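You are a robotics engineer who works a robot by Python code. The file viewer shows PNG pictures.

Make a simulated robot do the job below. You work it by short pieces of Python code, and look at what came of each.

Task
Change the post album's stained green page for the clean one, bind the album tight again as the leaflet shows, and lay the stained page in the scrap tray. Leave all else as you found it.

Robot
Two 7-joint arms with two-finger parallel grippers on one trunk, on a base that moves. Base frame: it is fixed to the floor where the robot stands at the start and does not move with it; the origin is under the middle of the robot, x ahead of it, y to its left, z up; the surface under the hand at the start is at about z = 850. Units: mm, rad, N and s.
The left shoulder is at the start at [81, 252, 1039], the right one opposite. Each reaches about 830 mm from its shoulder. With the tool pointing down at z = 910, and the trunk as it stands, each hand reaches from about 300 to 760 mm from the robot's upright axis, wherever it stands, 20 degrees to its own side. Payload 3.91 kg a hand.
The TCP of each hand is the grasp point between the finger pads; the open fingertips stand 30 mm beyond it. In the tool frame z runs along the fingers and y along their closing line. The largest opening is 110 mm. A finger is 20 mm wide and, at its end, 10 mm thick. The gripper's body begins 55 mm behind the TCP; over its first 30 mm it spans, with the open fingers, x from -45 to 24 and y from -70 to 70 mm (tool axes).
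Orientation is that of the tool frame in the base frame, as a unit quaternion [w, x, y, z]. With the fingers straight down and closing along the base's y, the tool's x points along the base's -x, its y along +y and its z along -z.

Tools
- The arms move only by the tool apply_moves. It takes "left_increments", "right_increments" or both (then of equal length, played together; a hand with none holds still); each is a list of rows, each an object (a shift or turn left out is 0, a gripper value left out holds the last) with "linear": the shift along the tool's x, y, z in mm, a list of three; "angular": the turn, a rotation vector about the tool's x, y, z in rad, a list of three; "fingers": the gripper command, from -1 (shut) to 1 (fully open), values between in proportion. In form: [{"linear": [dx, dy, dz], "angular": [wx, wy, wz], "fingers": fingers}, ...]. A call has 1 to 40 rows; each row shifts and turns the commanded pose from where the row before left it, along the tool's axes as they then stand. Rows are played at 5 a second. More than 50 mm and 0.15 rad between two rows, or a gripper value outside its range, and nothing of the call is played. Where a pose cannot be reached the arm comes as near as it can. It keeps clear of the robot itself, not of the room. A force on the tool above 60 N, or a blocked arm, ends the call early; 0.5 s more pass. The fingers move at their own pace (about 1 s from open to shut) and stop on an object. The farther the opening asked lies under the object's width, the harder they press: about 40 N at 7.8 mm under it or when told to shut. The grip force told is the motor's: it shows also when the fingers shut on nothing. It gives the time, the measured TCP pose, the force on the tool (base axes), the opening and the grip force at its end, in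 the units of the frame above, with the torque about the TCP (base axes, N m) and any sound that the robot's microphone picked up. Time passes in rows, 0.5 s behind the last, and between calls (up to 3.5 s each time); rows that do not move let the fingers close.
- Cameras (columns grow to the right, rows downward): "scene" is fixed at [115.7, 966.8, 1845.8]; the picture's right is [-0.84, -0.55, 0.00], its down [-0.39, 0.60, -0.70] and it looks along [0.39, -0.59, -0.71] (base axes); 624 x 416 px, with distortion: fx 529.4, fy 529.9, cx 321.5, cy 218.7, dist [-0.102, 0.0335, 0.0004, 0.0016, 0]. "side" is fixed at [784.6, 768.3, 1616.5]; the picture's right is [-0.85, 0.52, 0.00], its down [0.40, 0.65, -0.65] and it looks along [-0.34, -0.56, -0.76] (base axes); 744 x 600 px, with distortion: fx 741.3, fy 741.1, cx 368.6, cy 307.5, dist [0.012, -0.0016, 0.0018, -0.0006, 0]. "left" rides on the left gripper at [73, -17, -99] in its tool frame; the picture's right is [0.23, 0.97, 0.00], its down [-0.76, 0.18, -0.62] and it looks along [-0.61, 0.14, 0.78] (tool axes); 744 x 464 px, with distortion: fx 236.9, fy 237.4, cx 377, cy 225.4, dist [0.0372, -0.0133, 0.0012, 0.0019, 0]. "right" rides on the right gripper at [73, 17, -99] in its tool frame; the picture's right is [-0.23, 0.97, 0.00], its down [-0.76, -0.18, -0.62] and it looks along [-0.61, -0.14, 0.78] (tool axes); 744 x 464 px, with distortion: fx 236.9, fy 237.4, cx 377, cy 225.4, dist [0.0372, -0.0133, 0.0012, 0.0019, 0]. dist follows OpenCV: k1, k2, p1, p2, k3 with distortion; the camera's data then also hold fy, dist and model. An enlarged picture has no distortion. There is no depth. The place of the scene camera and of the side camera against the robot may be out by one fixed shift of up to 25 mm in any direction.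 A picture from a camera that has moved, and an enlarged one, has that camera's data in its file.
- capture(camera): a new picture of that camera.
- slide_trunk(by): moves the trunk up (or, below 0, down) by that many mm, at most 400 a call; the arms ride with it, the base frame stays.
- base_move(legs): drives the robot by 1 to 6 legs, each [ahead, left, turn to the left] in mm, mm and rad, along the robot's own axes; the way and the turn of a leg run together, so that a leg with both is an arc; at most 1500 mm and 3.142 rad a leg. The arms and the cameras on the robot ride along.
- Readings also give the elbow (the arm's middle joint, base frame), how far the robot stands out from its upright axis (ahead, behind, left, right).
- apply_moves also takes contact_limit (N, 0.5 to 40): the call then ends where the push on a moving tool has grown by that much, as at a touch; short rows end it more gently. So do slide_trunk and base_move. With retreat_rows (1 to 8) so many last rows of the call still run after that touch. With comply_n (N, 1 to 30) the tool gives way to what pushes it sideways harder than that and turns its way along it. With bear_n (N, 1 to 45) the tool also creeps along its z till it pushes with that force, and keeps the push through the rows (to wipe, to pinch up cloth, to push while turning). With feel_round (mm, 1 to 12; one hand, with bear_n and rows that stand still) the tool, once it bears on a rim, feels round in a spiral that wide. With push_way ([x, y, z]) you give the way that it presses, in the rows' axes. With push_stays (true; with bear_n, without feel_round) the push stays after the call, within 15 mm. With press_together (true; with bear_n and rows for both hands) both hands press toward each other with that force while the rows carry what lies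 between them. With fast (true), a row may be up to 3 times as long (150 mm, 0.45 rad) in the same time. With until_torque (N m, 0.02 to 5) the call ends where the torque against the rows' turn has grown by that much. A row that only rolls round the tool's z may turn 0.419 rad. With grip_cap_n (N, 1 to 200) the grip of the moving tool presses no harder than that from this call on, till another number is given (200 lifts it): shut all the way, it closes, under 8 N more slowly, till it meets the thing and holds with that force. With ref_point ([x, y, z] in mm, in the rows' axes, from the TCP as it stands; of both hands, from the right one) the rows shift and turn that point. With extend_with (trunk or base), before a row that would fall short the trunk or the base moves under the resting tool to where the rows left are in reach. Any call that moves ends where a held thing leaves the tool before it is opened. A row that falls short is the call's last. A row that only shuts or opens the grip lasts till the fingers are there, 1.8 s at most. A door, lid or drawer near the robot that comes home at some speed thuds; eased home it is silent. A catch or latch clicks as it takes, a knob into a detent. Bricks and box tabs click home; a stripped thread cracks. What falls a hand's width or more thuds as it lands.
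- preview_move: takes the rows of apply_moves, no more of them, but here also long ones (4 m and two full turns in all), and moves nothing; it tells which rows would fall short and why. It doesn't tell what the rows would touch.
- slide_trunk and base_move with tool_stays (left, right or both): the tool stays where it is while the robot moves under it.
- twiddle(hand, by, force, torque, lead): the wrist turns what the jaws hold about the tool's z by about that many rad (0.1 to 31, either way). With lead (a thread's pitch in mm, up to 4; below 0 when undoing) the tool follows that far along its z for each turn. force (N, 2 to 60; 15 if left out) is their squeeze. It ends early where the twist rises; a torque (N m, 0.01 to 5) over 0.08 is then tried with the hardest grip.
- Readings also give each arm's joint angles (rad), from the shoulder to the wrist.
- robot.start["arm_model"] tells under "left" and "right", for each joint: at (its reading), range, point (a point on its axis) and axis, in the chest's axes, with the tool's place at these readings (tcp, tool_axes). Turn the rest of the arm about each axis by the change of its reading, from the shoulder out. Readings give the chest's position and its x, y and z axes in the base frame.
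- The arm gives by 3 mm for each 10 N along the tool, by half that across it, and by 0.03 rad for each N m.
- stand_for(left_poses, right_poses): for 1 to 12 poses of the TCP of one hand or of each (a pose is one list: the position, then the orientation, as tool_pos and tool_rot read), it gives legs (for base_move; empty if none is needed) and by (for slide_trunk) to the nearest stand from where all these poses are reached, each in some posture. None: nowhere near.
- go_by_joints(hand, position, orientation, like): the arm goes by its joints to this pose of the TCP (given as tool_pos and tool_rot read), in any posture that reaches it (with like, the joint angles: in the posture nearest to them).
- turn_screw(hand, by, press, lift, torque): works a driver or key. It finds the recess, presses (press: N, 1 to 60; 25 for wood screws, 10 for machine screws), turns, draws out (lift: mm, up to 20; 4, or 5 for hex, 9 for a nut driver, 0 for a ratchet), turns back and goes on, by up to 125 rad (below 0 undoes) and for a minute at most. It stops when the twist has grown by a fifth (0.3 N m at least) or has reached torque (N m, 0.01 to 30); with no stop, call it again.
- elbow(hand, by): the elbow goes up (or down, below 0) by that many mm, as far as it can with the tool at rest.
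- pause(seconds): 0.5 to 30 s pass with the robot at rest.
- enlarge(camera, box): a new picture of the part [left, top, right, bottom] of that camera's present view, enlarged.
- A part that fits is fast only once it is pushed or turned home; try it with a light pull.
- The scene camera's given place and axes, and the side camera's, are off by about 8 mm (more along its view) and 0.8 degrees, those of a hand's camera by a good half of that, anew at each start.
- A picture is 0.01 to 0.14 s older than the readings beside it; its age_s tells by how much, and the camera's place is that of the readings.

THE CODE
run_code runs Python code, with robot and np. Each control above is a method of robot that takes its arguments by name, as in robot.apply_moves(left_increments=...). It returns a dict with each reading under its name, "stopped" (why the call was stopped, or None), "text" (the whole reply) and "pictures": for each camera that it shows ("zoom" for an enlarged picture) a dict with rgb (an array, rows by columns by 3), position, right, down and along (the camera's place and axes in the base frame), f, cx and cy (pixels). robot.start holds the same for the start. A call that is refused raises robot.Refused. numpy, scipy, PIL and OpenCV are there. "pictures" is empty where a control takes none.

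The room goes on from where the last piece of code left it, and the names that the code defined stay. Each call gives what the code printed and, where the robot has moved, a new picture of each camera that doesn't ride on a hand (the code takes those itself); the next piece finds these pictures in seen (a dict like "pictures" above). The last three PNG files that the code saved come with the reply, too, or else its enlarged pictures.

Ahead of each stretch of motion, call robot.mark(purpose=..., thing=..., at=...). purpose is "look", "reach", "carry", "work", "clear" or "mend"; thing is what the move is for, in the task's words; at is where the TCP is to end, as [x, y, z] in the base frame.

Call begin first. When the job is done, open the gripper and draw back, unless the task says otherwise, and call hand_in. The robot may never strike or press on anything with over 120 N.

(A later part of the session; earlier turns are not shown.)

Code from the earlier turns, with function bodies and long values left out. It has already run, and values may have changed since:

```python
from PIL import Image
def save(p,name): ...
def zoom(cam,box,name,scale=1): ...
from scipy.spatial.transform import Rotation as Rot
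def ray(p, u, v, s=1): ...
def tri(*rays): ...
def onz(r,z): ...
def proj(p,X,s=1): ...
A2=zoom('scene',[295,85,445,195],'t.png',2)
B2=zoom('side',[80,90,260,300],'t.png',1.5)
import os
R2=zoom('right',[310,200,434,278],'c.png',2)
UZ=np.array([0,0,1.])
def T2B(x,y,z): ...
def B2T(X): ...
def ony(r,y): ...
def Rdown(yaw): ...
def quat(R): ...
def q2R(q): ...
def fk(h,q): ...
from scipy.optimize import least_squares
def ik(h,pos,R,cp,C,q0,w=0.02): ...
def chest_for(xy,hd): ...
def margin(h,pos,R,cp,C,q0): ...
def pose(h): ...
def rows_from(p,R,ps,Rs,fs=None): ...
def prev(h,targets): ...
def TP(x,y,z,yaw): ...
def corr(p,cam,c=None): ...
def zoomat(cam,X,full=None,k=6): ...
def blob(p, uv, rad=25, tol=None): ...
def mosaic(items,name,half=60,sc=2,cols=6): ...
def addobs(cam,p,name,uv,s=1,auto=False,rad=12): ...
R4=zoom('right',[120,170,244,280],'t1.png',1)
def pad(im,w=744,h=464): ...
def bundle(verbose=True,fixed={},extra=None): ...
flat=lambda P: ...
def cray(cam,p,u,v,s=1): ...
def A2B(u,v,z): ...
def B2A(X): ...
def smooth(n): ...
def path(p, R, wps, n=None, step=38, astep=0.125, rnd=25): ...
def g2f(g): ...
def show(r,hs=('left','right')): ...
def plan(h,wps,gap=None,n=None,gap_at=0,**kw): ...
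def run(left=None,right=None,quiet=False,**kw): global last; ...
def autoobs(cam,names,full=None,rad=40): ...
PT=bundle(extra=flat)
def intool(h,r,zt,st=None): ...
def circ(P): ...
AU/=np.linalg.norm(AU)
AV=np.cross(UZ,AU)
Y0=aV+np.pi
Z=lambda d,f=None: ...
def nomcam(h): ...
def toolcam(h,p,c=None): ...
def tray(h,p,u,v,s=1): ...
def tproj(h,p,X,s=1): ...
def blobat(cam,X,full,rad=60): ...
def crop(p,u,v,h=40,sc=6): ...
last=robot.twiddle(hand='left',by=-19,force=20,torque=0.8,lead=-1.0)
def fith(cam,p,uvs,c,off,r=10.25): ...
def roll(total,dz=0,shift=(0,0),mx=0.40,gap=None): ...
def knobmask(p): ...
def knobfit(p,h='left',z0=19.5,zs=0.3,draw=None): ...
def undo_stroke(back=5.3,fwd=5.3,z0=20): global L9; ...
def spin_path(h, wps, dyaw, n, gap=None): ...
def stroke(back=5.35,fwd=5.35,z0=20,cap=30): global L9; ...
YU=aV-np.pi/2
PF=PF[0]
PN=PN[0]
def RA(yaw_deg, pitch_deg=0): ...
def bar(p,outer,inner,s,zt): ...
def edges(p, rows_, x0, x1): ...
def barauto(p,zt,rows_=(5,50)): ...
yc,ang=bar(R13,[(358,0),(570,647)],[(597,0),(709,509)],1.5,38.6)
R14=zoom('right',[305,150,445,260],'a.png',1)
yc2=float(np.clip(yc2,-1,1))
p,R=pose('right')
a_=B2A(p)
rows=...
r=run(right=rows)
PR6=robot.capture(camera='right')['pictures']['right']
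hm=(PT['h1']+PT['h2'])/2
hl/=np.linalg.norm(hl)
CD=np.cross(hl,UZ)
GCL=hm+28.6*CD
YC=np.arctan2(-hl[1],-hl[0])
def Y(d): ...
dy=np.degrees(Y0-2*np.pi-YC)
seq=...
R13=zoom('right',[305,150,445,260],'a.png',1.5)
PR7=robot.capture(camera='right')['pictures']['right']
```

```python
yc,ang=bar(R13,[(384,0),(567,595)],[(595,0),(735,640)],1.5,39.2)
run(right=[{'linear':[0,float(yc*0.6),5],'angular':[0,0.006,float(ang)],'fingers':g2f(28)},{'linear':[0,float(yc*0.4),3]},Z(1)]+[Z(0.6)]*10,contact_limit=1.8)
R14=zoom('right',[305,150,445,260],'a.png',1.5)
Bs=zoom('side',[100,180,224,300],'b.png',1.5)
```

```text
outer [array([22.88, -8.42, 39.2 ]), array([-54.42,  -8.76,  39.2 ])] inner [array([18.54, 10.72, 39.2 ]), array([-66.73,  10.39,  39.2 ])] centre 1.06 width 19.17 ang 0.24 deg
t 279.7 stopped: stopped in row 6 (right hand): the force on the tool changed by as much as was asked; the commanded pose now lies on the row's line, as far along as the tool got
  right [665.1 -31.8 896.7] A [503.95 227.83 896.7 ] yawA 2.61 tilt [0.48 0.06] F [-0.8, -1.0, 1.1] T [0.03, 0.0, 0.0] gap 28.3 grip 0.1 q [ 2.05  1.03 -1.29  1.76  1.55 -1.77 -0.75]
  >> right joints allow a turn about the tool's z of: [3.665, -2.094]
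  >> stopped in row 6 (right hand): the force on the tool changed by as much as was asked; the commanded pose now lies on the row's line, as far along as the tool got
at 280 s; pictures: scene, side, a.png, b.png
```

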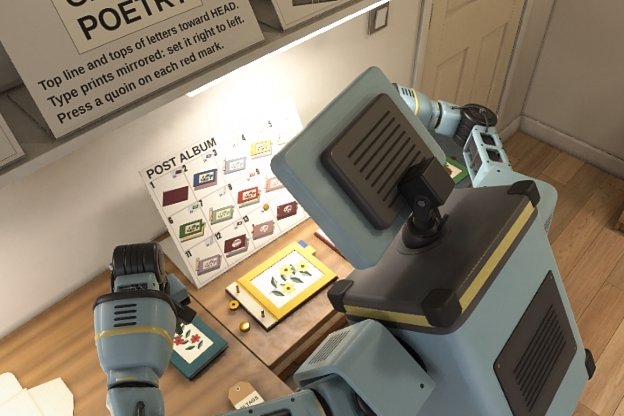

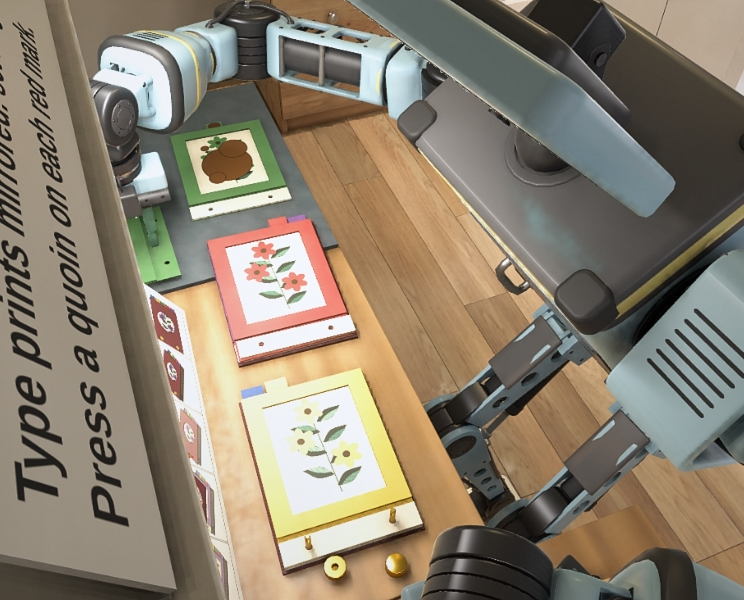

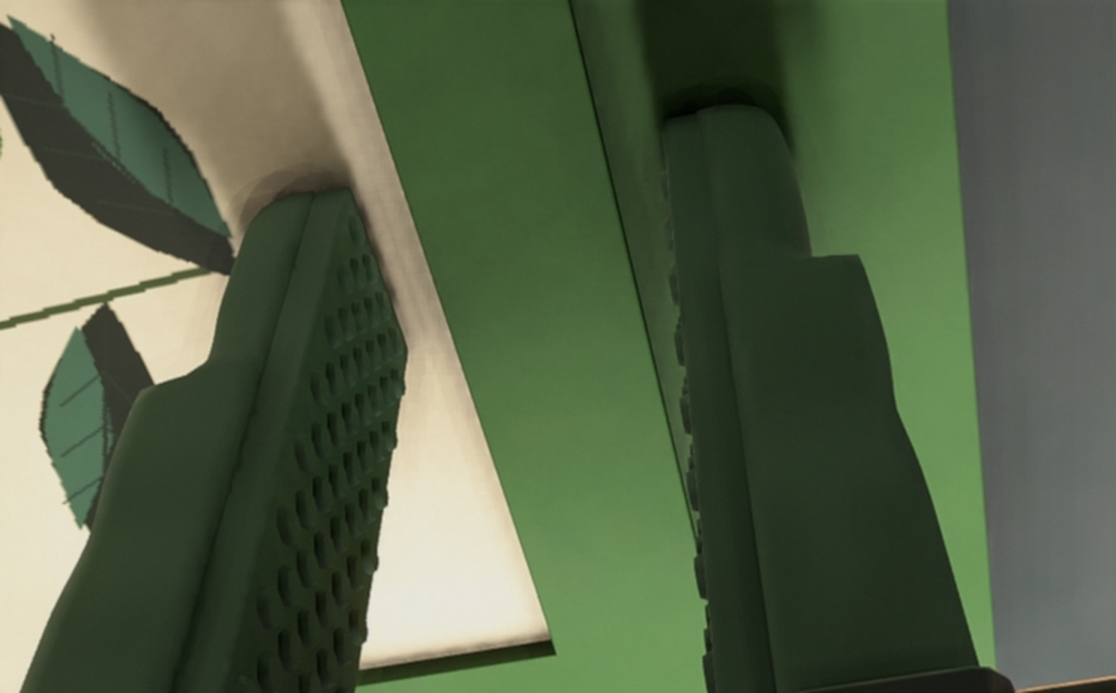

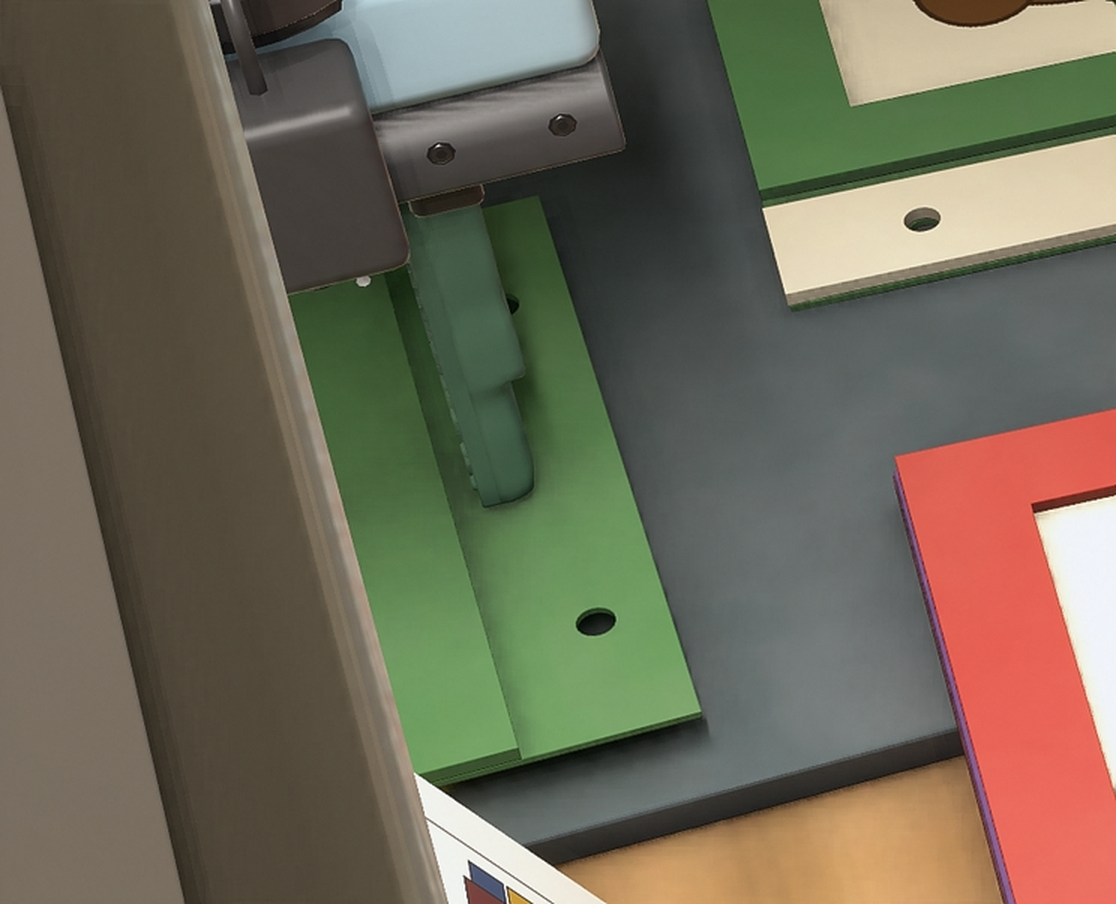

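```python
R17=zoom('right',[290,10,450,115],'a.png',2)
print(last['right_contact_force'])
```

```text
[-0.8, -1.0, 1.1]
at 280 s; pictures: a.png
```

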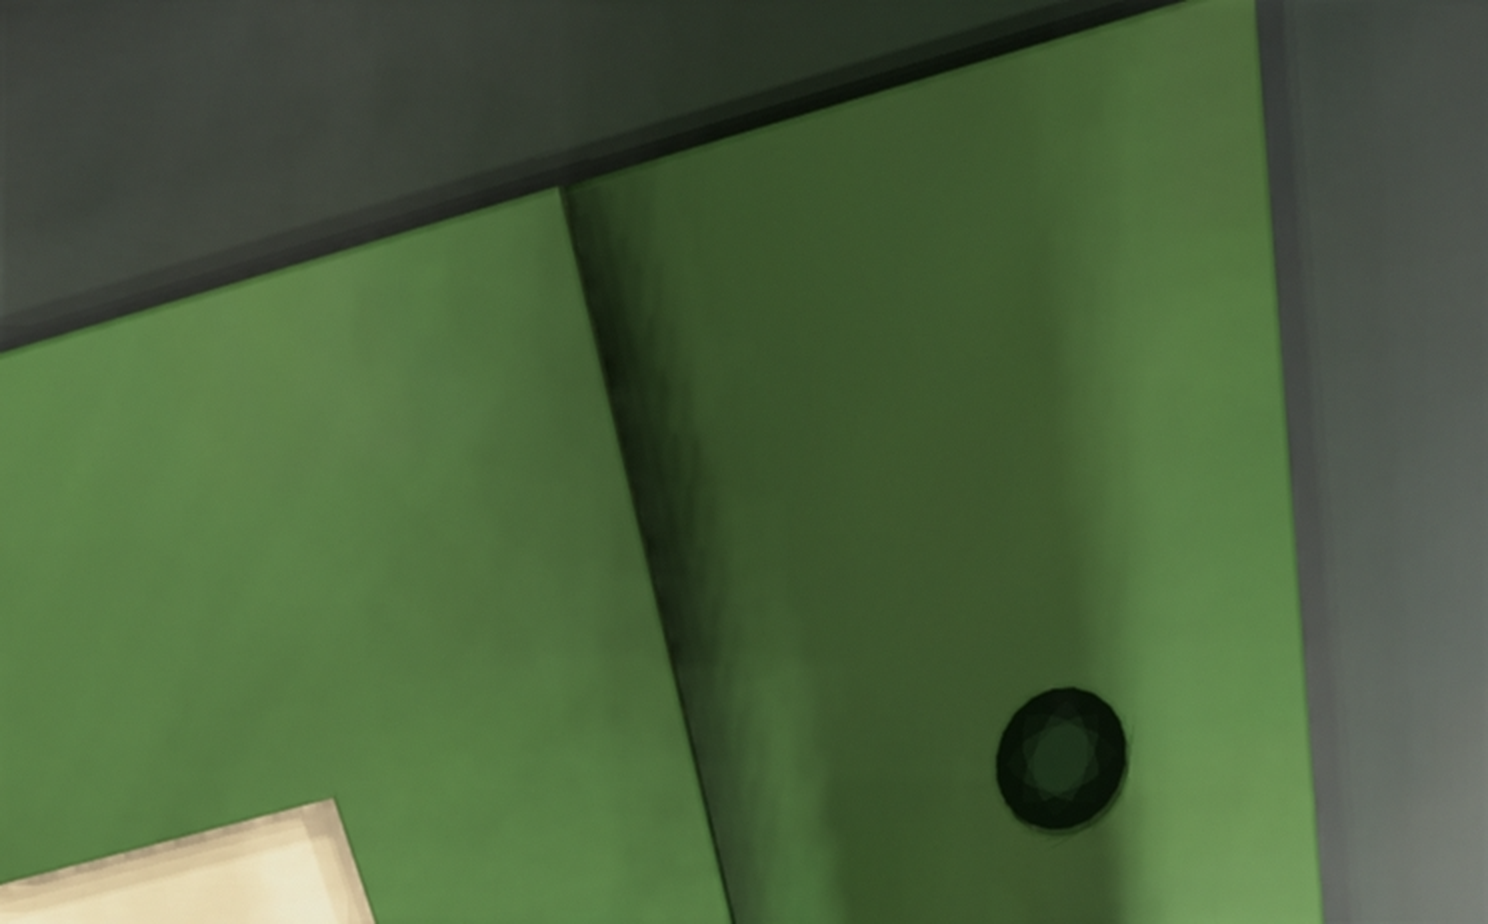

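```python
for zt in (27,28,29,30):
    a=onz(tray('right',R17,333,799,2),zt); b=onz(tray('right',R14,555,655,1.5),zt); c=onz(tray('right',R17,559,186,2),zt)
    print(zt,a,b,c,np.linalg.norm(a-b),onz(tray('right',R17,1061.5,758,2),zt+3),onz(tray('right',R17,1290,450,2),zt+3),onz(tray('right',R14,995,665,1.5),zt+3))
print([onz(tray('right',R17,*uv,2),30) for uv in [(996,765),(1127,750),(1066,687),(1057,829)]])
```

```text
27 [51.63 -9.53 27.  ] [-52.38  -9.65  27.  ] [73.01  9.38 27.  ] 104.01041566044047 [44.47 28.18 30.  ] [55.4  41.17 30.  ] [-68.56  40.98  30.  ]
28 [51.49 -9.78 28.  ] [-53.36  -9.89  28.  ] [73.03  9.29 28.  ] 104.84751715120163 [44.27 28.24 31.  ] [55.28 41.33 31.  ] [-69.64  41.14  31.  ]
29 [ 51.34 -10.02  29.  ] [-54.34 -10.14  29.  ] [73.06  9.2  29.  ] 105.68461864196277 [44.07 28.3  32.  ] [55.17 41.49 32.  ] [-70.73  41.3   32.  ]
30 [ 51.2  -10.26  30.  ] [-55.32 -10.38  30.  ] [73.09  9.11 30.  ] 106.52172013272393 [43.88 28.35 33.  ] [55.06 41.65 33.  ] [-71.82  41.46  33.  ]
[array([44.91, 24.73, 30.  ]), array([44.07, 31.62, 30.  ]), array([47.7 , 28.91, 30.  ]), array([41.12, 27.42, 30.  ])]
at 280 s; pictures: none, as the robot has not moved
```

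```python
run(right=[Z(0.5)]*6,contact_limit=2.5)
run(right=[{'fingers':g2f(22.5)},{'fingers':-1.0}])
R18=zoom('right',[290,10,450,115],'t.png',1); R19=zoom('right',[305,150,445,260],'t.png',1)
robot.mark(purpose='carry',thing='clean green page',at=list(A2B(44,78,894.5)))
r=run(right=[Z(-3),Z(-6),Z(-5)])
R20=zoom('right',[290,10,450,115],'t.png',1); R21=zoom('right',[305,150,445,260],'t.png',1); os.remove('t.png')
Image.fromarray(np.vstack([np.hstack([R18['rgb'],R20['rgb']]),np.hstack([R19['rgb'],R21['rgb']])])).save('a.png')
```

```text
t 281.2 stopped: stopped in row 5 (right hand): the force on the tool changed by as much as was asked; the commanded pose now lies on the row's line, as far along as the tool got
  right [662.7 -32.7 896.8] A [505.36 225.68 896.8 ] yawA 2.61 tilt [0.48 0.06] F [-0.9, -0.3, 1.5] T [0.01, 0.0, -0.01] gap 28.6 grip 0.4 q [ 2.05  1.04 -1.28  1.77  1.55 -1.77 -0.75]
  >> right joints allow a turn about the tool's z of: [3.665, -2.269]
  >> stopped in row 5 (right hand): the force on the tool changed by as much as was asked; the commanded pose now lies on the row's line, as far along as the tool got
t 282.2 stopped: None
  right [664.4 -32.3 897.6] A [504.59 227.25 897.6 ] yawA 2.61 tilt [0.48 0.06] F [0.5, 1.3, -0.2] T [0.02, 0.0, 0.02] gap 17.9 grip 40.6 q [ 2.05  1.04 -1.28  1.76  1.55 -1.77 -0.75]
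  >> right joints allow a turn about the tool's z of: [3.665, -2.269]
t 283.1 stopped: None
  right [664.4 -32.  909.8] A [504.3  227.19 909.8 ] yawA 2.61 tilt [0.32 0.04] F [0.5, -0.3, -0.7] T [0.01, 0.05, 0.02] gap 17.9 grip 39.9 q [ 2.07  1.03 -1.27  1.75  1.56 -1.8  -0.75]
  >> right joints allow a turn about the tool's z of: [3.665, -2.269]
at 283 s; pictures: scene, side, a.png
```

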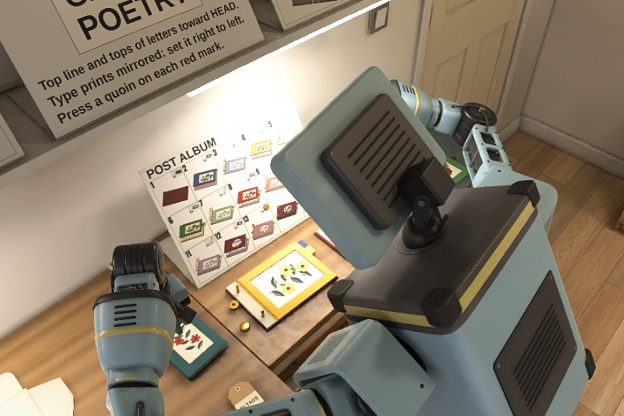

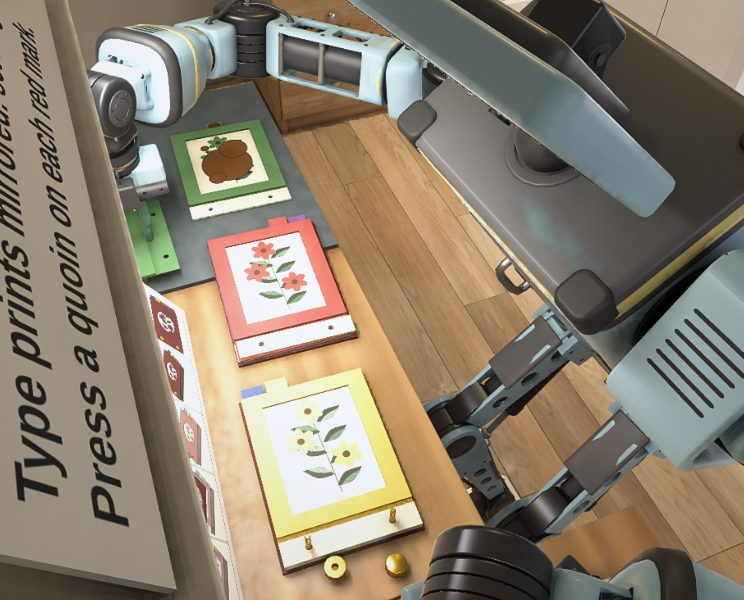

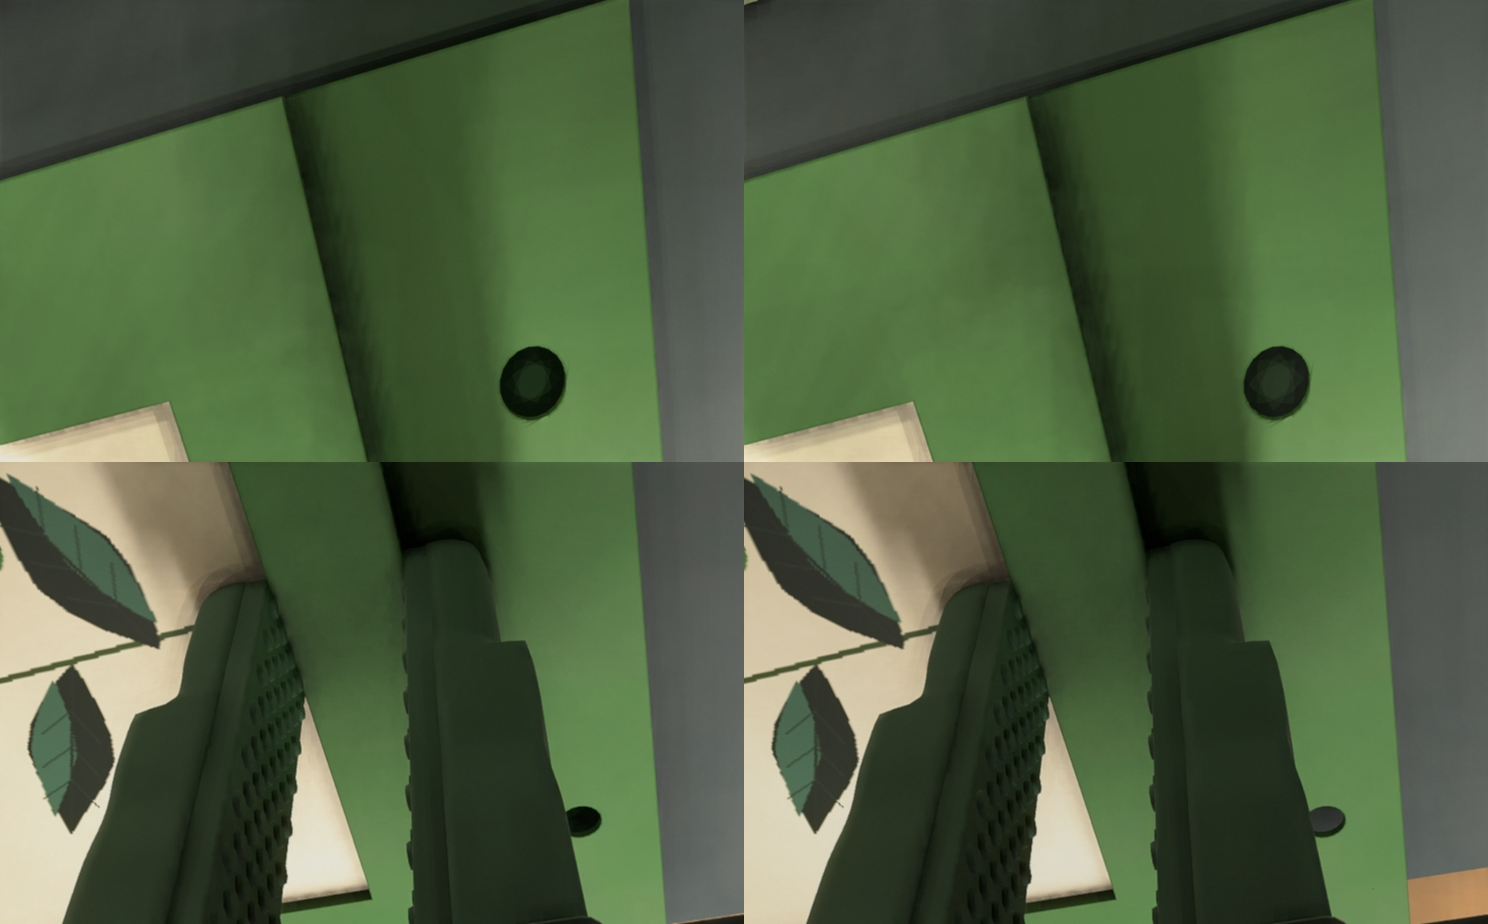

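```python
HN=onz(tray('right',R20,532.5,382),30.7); HF=onz(tray('right',R21,583,358),30.7); print(HN,HF,np.linalg.norm(HN-HF))
def target_from_holes(hn,hf,z,PN,PF):
    # tool pose (vertical) that puts the in-tool holes over the posts
    a_t=np.arctan2(-(hf-hn)[1],(hf-hn)[0]); a_w=np.arctan2((PF-PN)[1],(PF-PN)[0])
    R=Rdown(a_w-a_t); m=(hn+hf)/2; p=(PN+PF)/2-R@m; p[2]=z; return p,R
pt,Rt=target_from_holes(HN,HF,922.5,PN,PF); print(B2A(pt),np.degrees(np.arctan2(Rt[:,0]@AV,Rt[:,0]@AU)))
rows=plan('right',[(T2B(590,85,910),Y(-25)),(T2B(535,130,910),Y(-70)),(T2B(532,215,909),Rt),(A2B(170,78,909),Rt),(A2B(95,78,923),Rt),(pt,Rt)],rnd=15,step=42,astep=0.15)
print(len(rows),max(np.linalg.norm(r['angular']) for r in rows),robot.preview_move(right_increments=rows)['text'])
r=run(right=rows)
Z1=zoom('scene',[215,255,335,335],'a.png',2); Z2=zoom('side',[270,470,434,580],'b.png',1.5); Z3=zoom('right',[350,40,474,117],'c.png',1.5)
```

```text
[43.97 28.38 30.7 ] [-45.63  28.93  30.7 ] 89.61022648945381
[ 43.82  77.21 922.5 ] -90.68850781533114
25 0.14514301360754564 every row is in reach
t 285.3 stopped: stopped in row 9 (right hand): the held thing left the tool; the commanded pose is now the measured one
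  right [580.7  -1.  912.5] A [492.53 138.71 912.5 ] yawA -37.63 tilt [-0.03 -0.16] F [-0.3, 0.6, -0.3] T [-0.01, -0.01, 0.04] gap 0.2 grip 27.4 q [ 2.05  1.18 -1.24  2.12  1.66 -1.79  0.17]
  >> right joints allow a turn about the tool's z of: [2.793, -3.142]
  >> stopped in row 9 (right hand): the held thing left the tool; the commanded pose is now the measured one
at 285 s; pictures: scene, side, a.png, b.png, c.png
```

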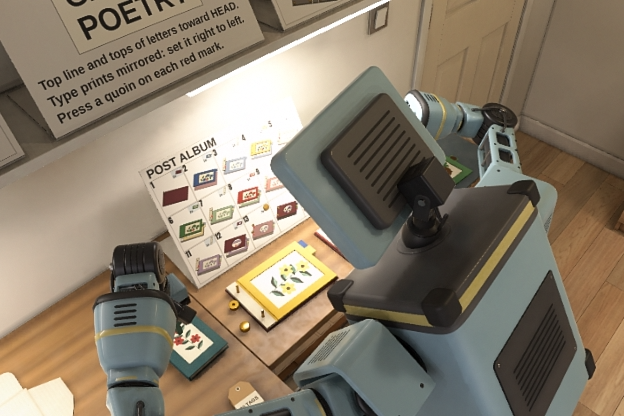

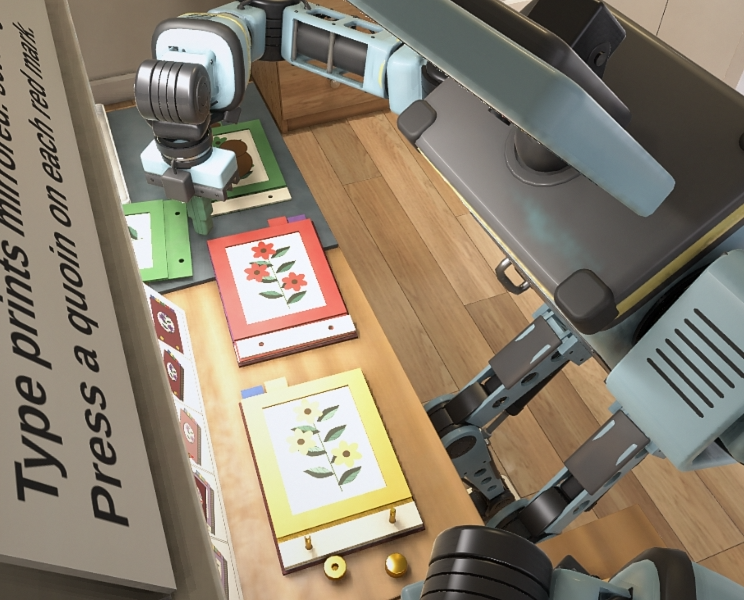

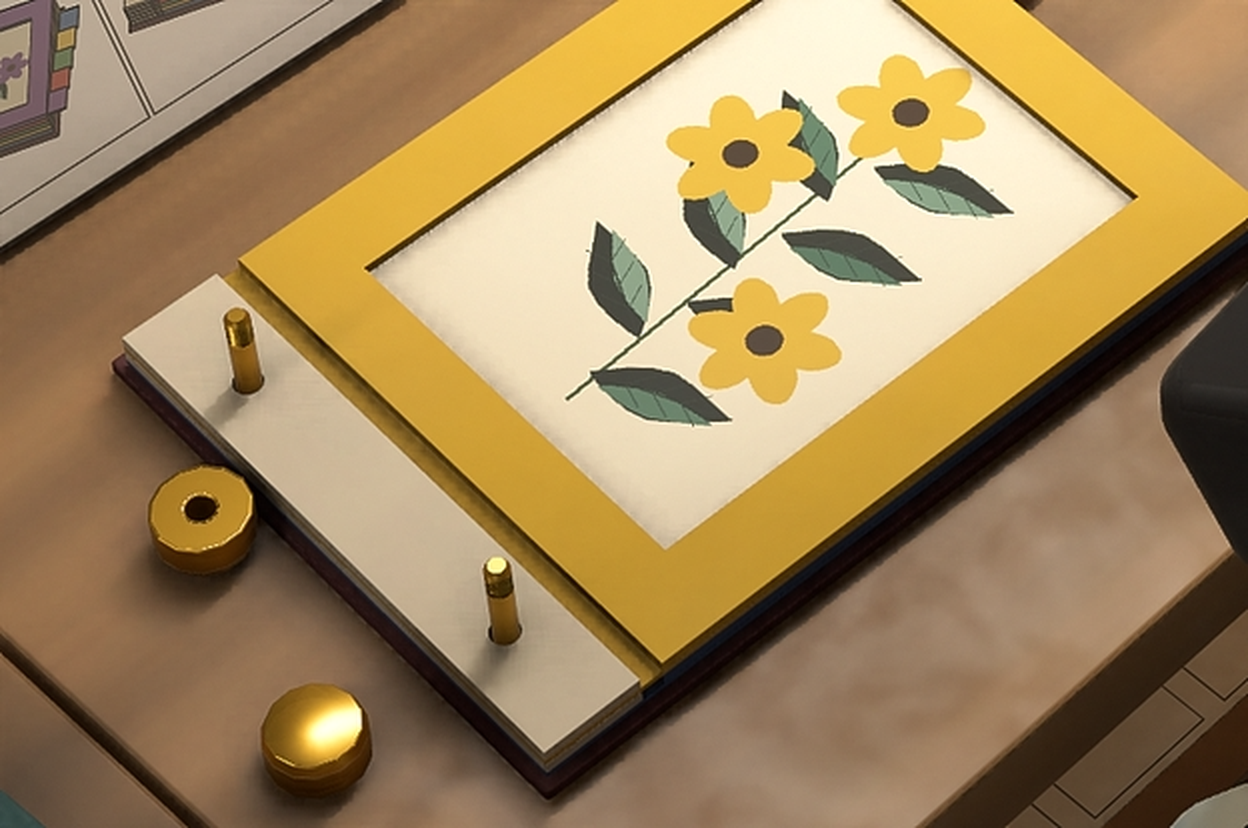

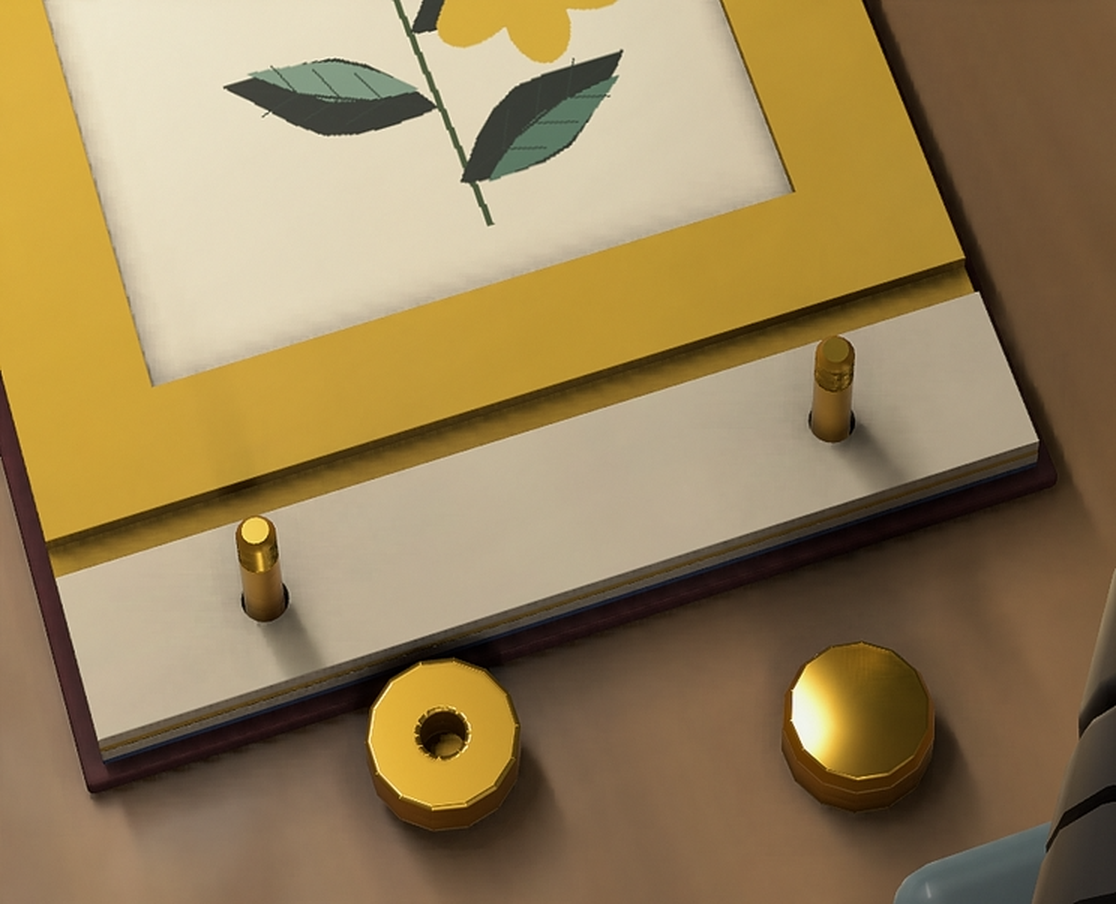

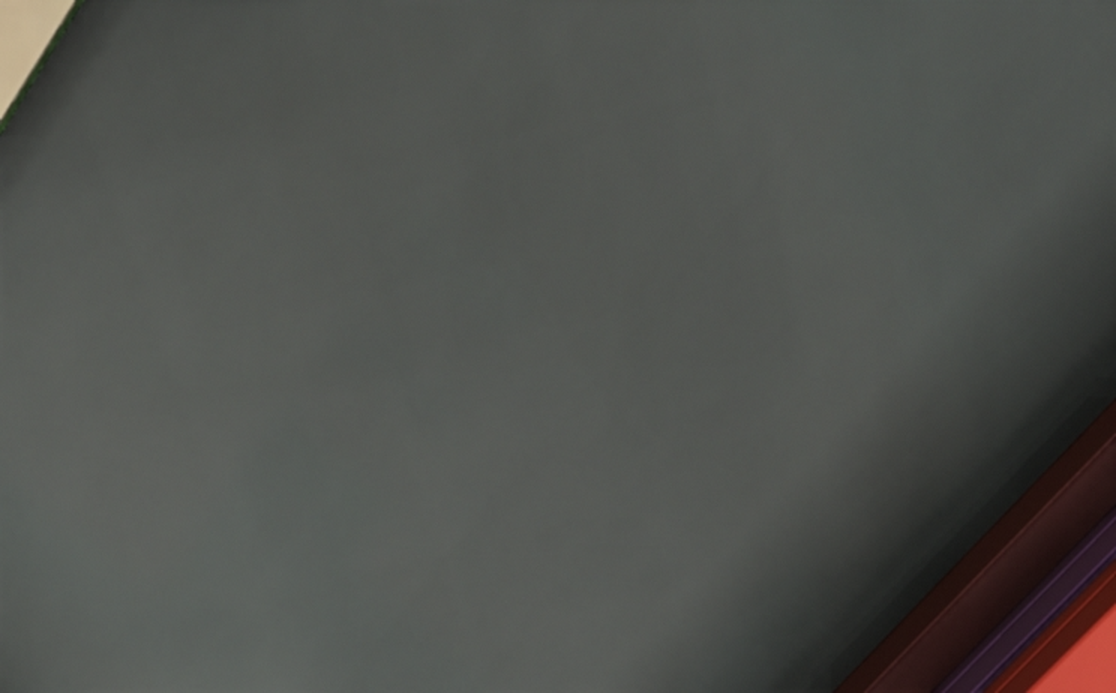

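```python
PR7=robot.capture(camera='right')['pictures']['right']; Image.fromarray(PR7['rgb']).resize((1488,928),Image.LANCZOS).save('a.png')
Bs=zoom('side',[95,180,219,300],'b.png',1.5)
R22=zoom('right',[90,120,370,300],'c.png',2)
```

```text
at 285 s; pictures: a.png, b.png, c.png
```

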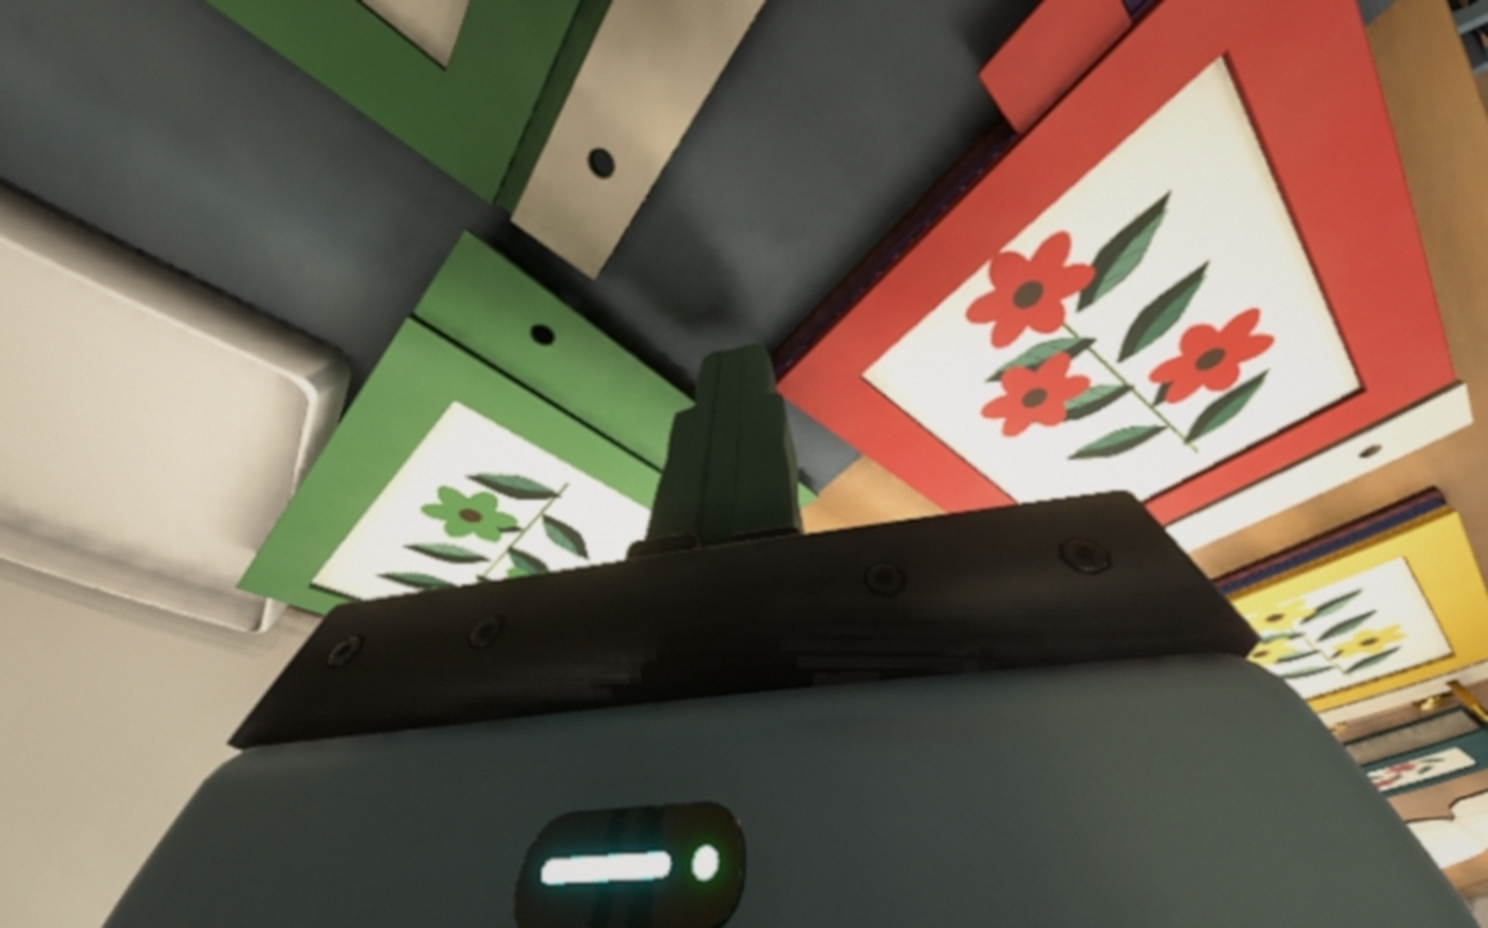

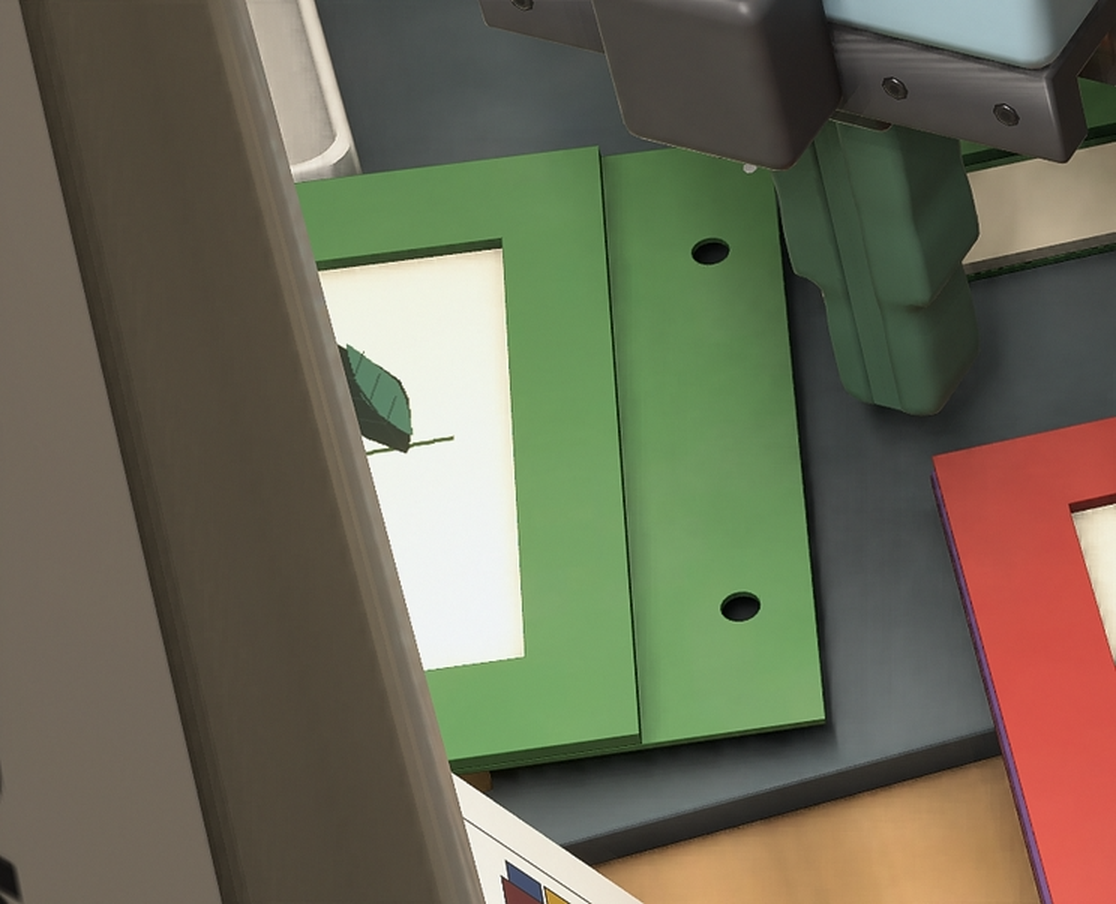

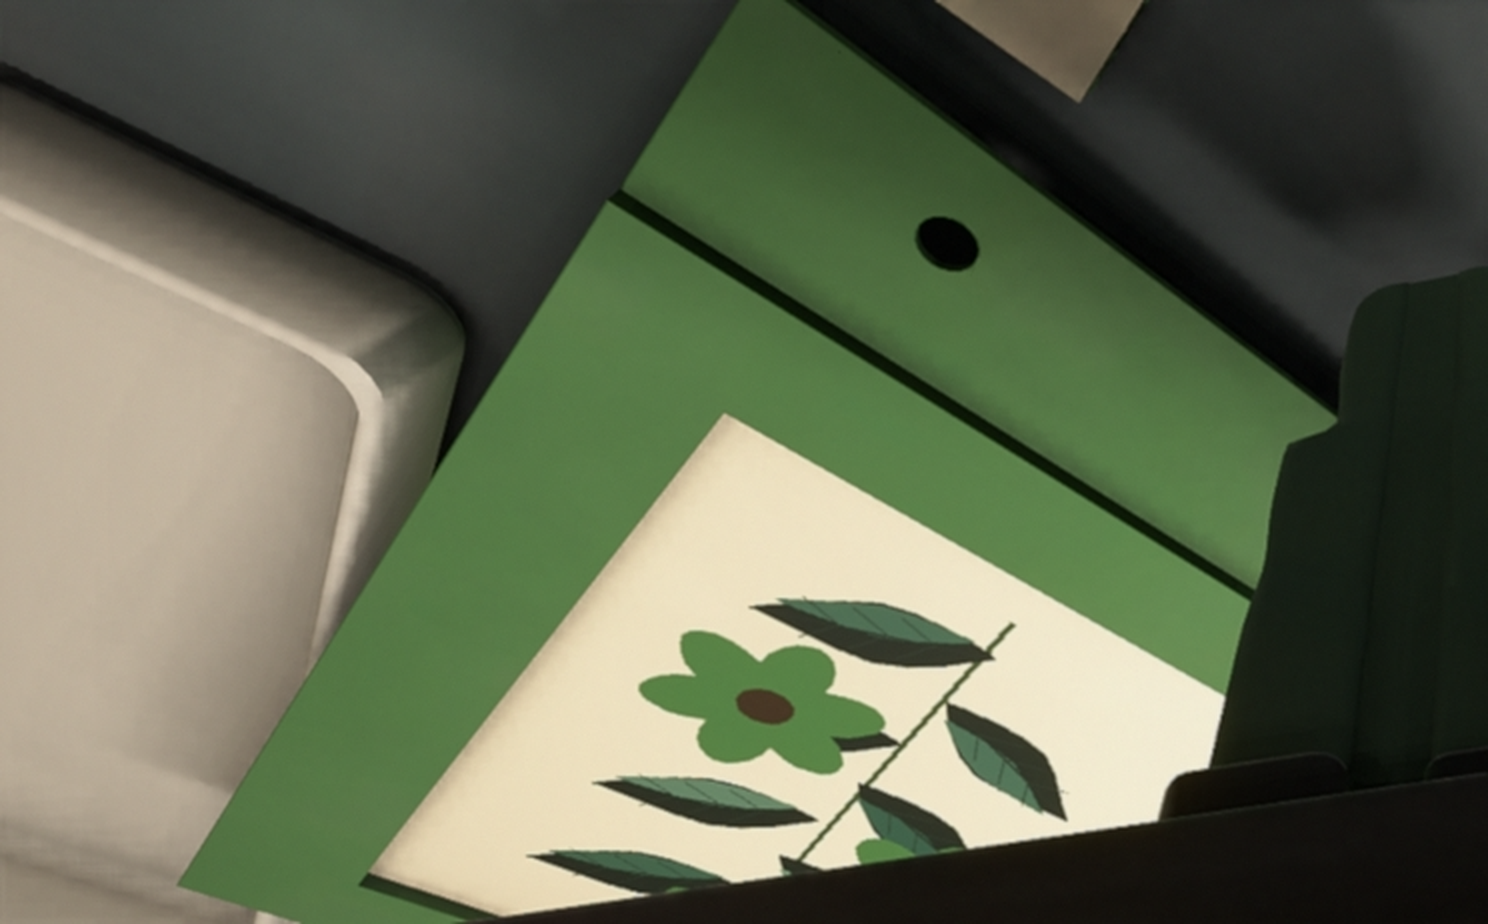

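```python
PM={'hn':(13.5,-45,0),'hf':(13.5,45,0),'sn':(0,-74,0),'sf':(0,74,0),'fn':(32.4,-74,3),'ff':(32.4,74,3),'tn':(209.6,-74,3),'tf':(209.6,74,3),'wn':(51.7,-52.4,3),'wf':(51.7,52.4,3),'xn':(191,-52.4,3),'xf':(191,52.4,3)}
def fitpage(obs,p0,yaw0,model=PM,free=None,prior=None):
    # obs: (cam,pic,scale,{name:uv}); hand cams get a free small shift
    rays=[(cam,n,cray(cam,p,*uv,s)) for cam,p,s,d in obs for n,uv in d.items()]
    def un(x): return x[:3],Rot.from_rotvec(x[3:6]).as_matrix()@Rot.from_euler('z',yaw0).as_matrix()
    def f(x):
        t,R=un(x); res=[]
        for cam,n,(o,d) in rays:
            if cam=='right': o=o+x[6:9]
            if cam=='left': o=o+x[9:12]
            res.append(np.cross(R@np.array(model[n])+t-o,d)/0.2)
        return np.concatenate(res+[x[6:12]/0.8]+([prior(t,R)] if prior else []))
    s=least_squares(f,np.r_[p0,np.zeros(9)]); t,R=un(s.x)
    e=np.linalg.norm(s.fun[:3*len(rays)].reshape(-1,3),axis=1)*0.2
    print('fit err',e.round(2),'shift',s.x[6:]); return t,R
t_,R_=fitpage([('side',Bs,1.5,dict(hn=(710,251),hf=(740,606),sf=(824,718),fn=(598,147),ff=(638,734),wn=(501,239),wf=(524,656))),('right',R22,2,dict(hn=(947,243),fn=(608,200),wn=(724,413),tn=(178,884),xn=(359,884)))],T2B(600,85,865),np.radians(-22))
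print(B2T(t_),R_.round(3),Rot.from_matrix(R_).as_euler('ZYX',degrees=True))
for k in PM: print(k,B2T(R_@np.array(PM[k])+t_))
print('tray corner',B2T(onz(cray('right',R22,368,392,2),874)),B2T(np.array([648.8,-121.5,874])))
```

```text
fit err [0.12 0.12 0.45 0.2  0.14 0.19 0.33 0.15 0.23 0.08 0.18 0.15] shift [-0.6   0.34 -0.88  0.    0.    0.  ]
[593.41  91.15 870.67] [[ 0.94  0.33  0.01]
 [-0.33  0.94  0.07]
 [ 0.01 -0.07  1.  ]] [-19.36  -0.7   -3.94]
hn [599.3   44.66 873.93]
hf [614.14 133.21 867.74]
sn [581.21  18.34 875.76]
sf [605.61 163.96 865.58]
fn [613.16  13.23 879.15]
ff [637.56 158.85 868.97]
tn [787.93 -15.91 881.32]
tf [812.34 129.71 871.13]
wn [635.76  31.31 877.9 ]
wf [653.04 134.42 870.69]
xn [773.15   8.4  879.6 ]
xf [790.43 111.51 872.39]
tray corner [665.51  -7.93 874.  ] [660.03  -8.14 874.  ]
at 285 s; pictures: none, as the robot has not moved
```

```python
def fittool(obs,x0,R0,model=PM,h='right'):
    rays=[(n,tray(h,p,*uv,s)) for p,s,d in obs for n,uv in d.items()]
    def f(x):
        R=Rot.from_rotvec(x[3:]).as_matrix()@R0
        return np.concatenate([np.cross(R@np.array(model[n])+x[:3]-o,d) for n,(o,d) in rays])
    s=least_squares(f,np.r_[x0,0,0,0]); print('tool fit err',np.linalg.norm(s.fun.reshape(-1,3),axis=1).round(2),'t',s.x[:3],'rot',np.degrees(s.x[3:]))
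    return s.x[:3],Rot.from_rotvec(s.x[3:]).as_matrix()@R0
R0s=np.array([[0,-1,0],[-1,0,0],[0,0,-1.]])  # page axes in tool for spine-bar grip
tref,Rref=fittool([(R20,1,dict(hn=(532.5,382),fn=(283,96.5),wn=(169,401))),(R21,1,dict(hf=(583,358),wf=(371,436.5)))],[0,42,30],R0s)
Rg=R_@R0s.T; pg=t_-Rg@np.array([0,42.1,30.0]); print(B2T(pg))
robot.mark(purpose='mend',thing='clean green page',at=list(pg))
p,R=pose('right')
run(right=plan('right',[(p+[0,0,6],R),(pg-Rg[:,2]*15,Rg),(pg-Rg[:,2]*9,Rg)],gap=30,rnd=6,n=8))
R23=zoom('right',[290,10,450,115],'a.png',1); R24=zoom('right',[305,150,445,260],'b.png',1); R25=zoom('right',[60,90,300,290],'c.png',1)
Image.fromarray(np.vstack([np.hstack([R23['rgb'],R24['rgb']]),np.hstack([R25['rgb'],R25['rgb']*0])])).save('a.png'); os.remove('b.png'); os.remove('c.png')
```

```text
tool fit err [0.05 0.06 0.02 0.28 0.26] t [-1.15 42.08 31.45] rot [-0.1  -0.31 -0.15]
[634.91  86.33 901.11]
t 287.3 stopped: None
  right [639.1 -23.3 909.2] A [501.4  200.59 909.2 ] yawA -6.76 tilt [4.27 0.47] F [-0.2, -0.4, 0.0] T [0.01, 0.0, -0.01] gap 29.8 grip 0.0 q [ 2.05  1.05 -1.25  1.88  1.54 -1.86 -0.5 ]
  >> right joints allow a turn about the tool's z of: [3.491, -2.443]
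at 287 s; pictures: scene, side, a.png
```

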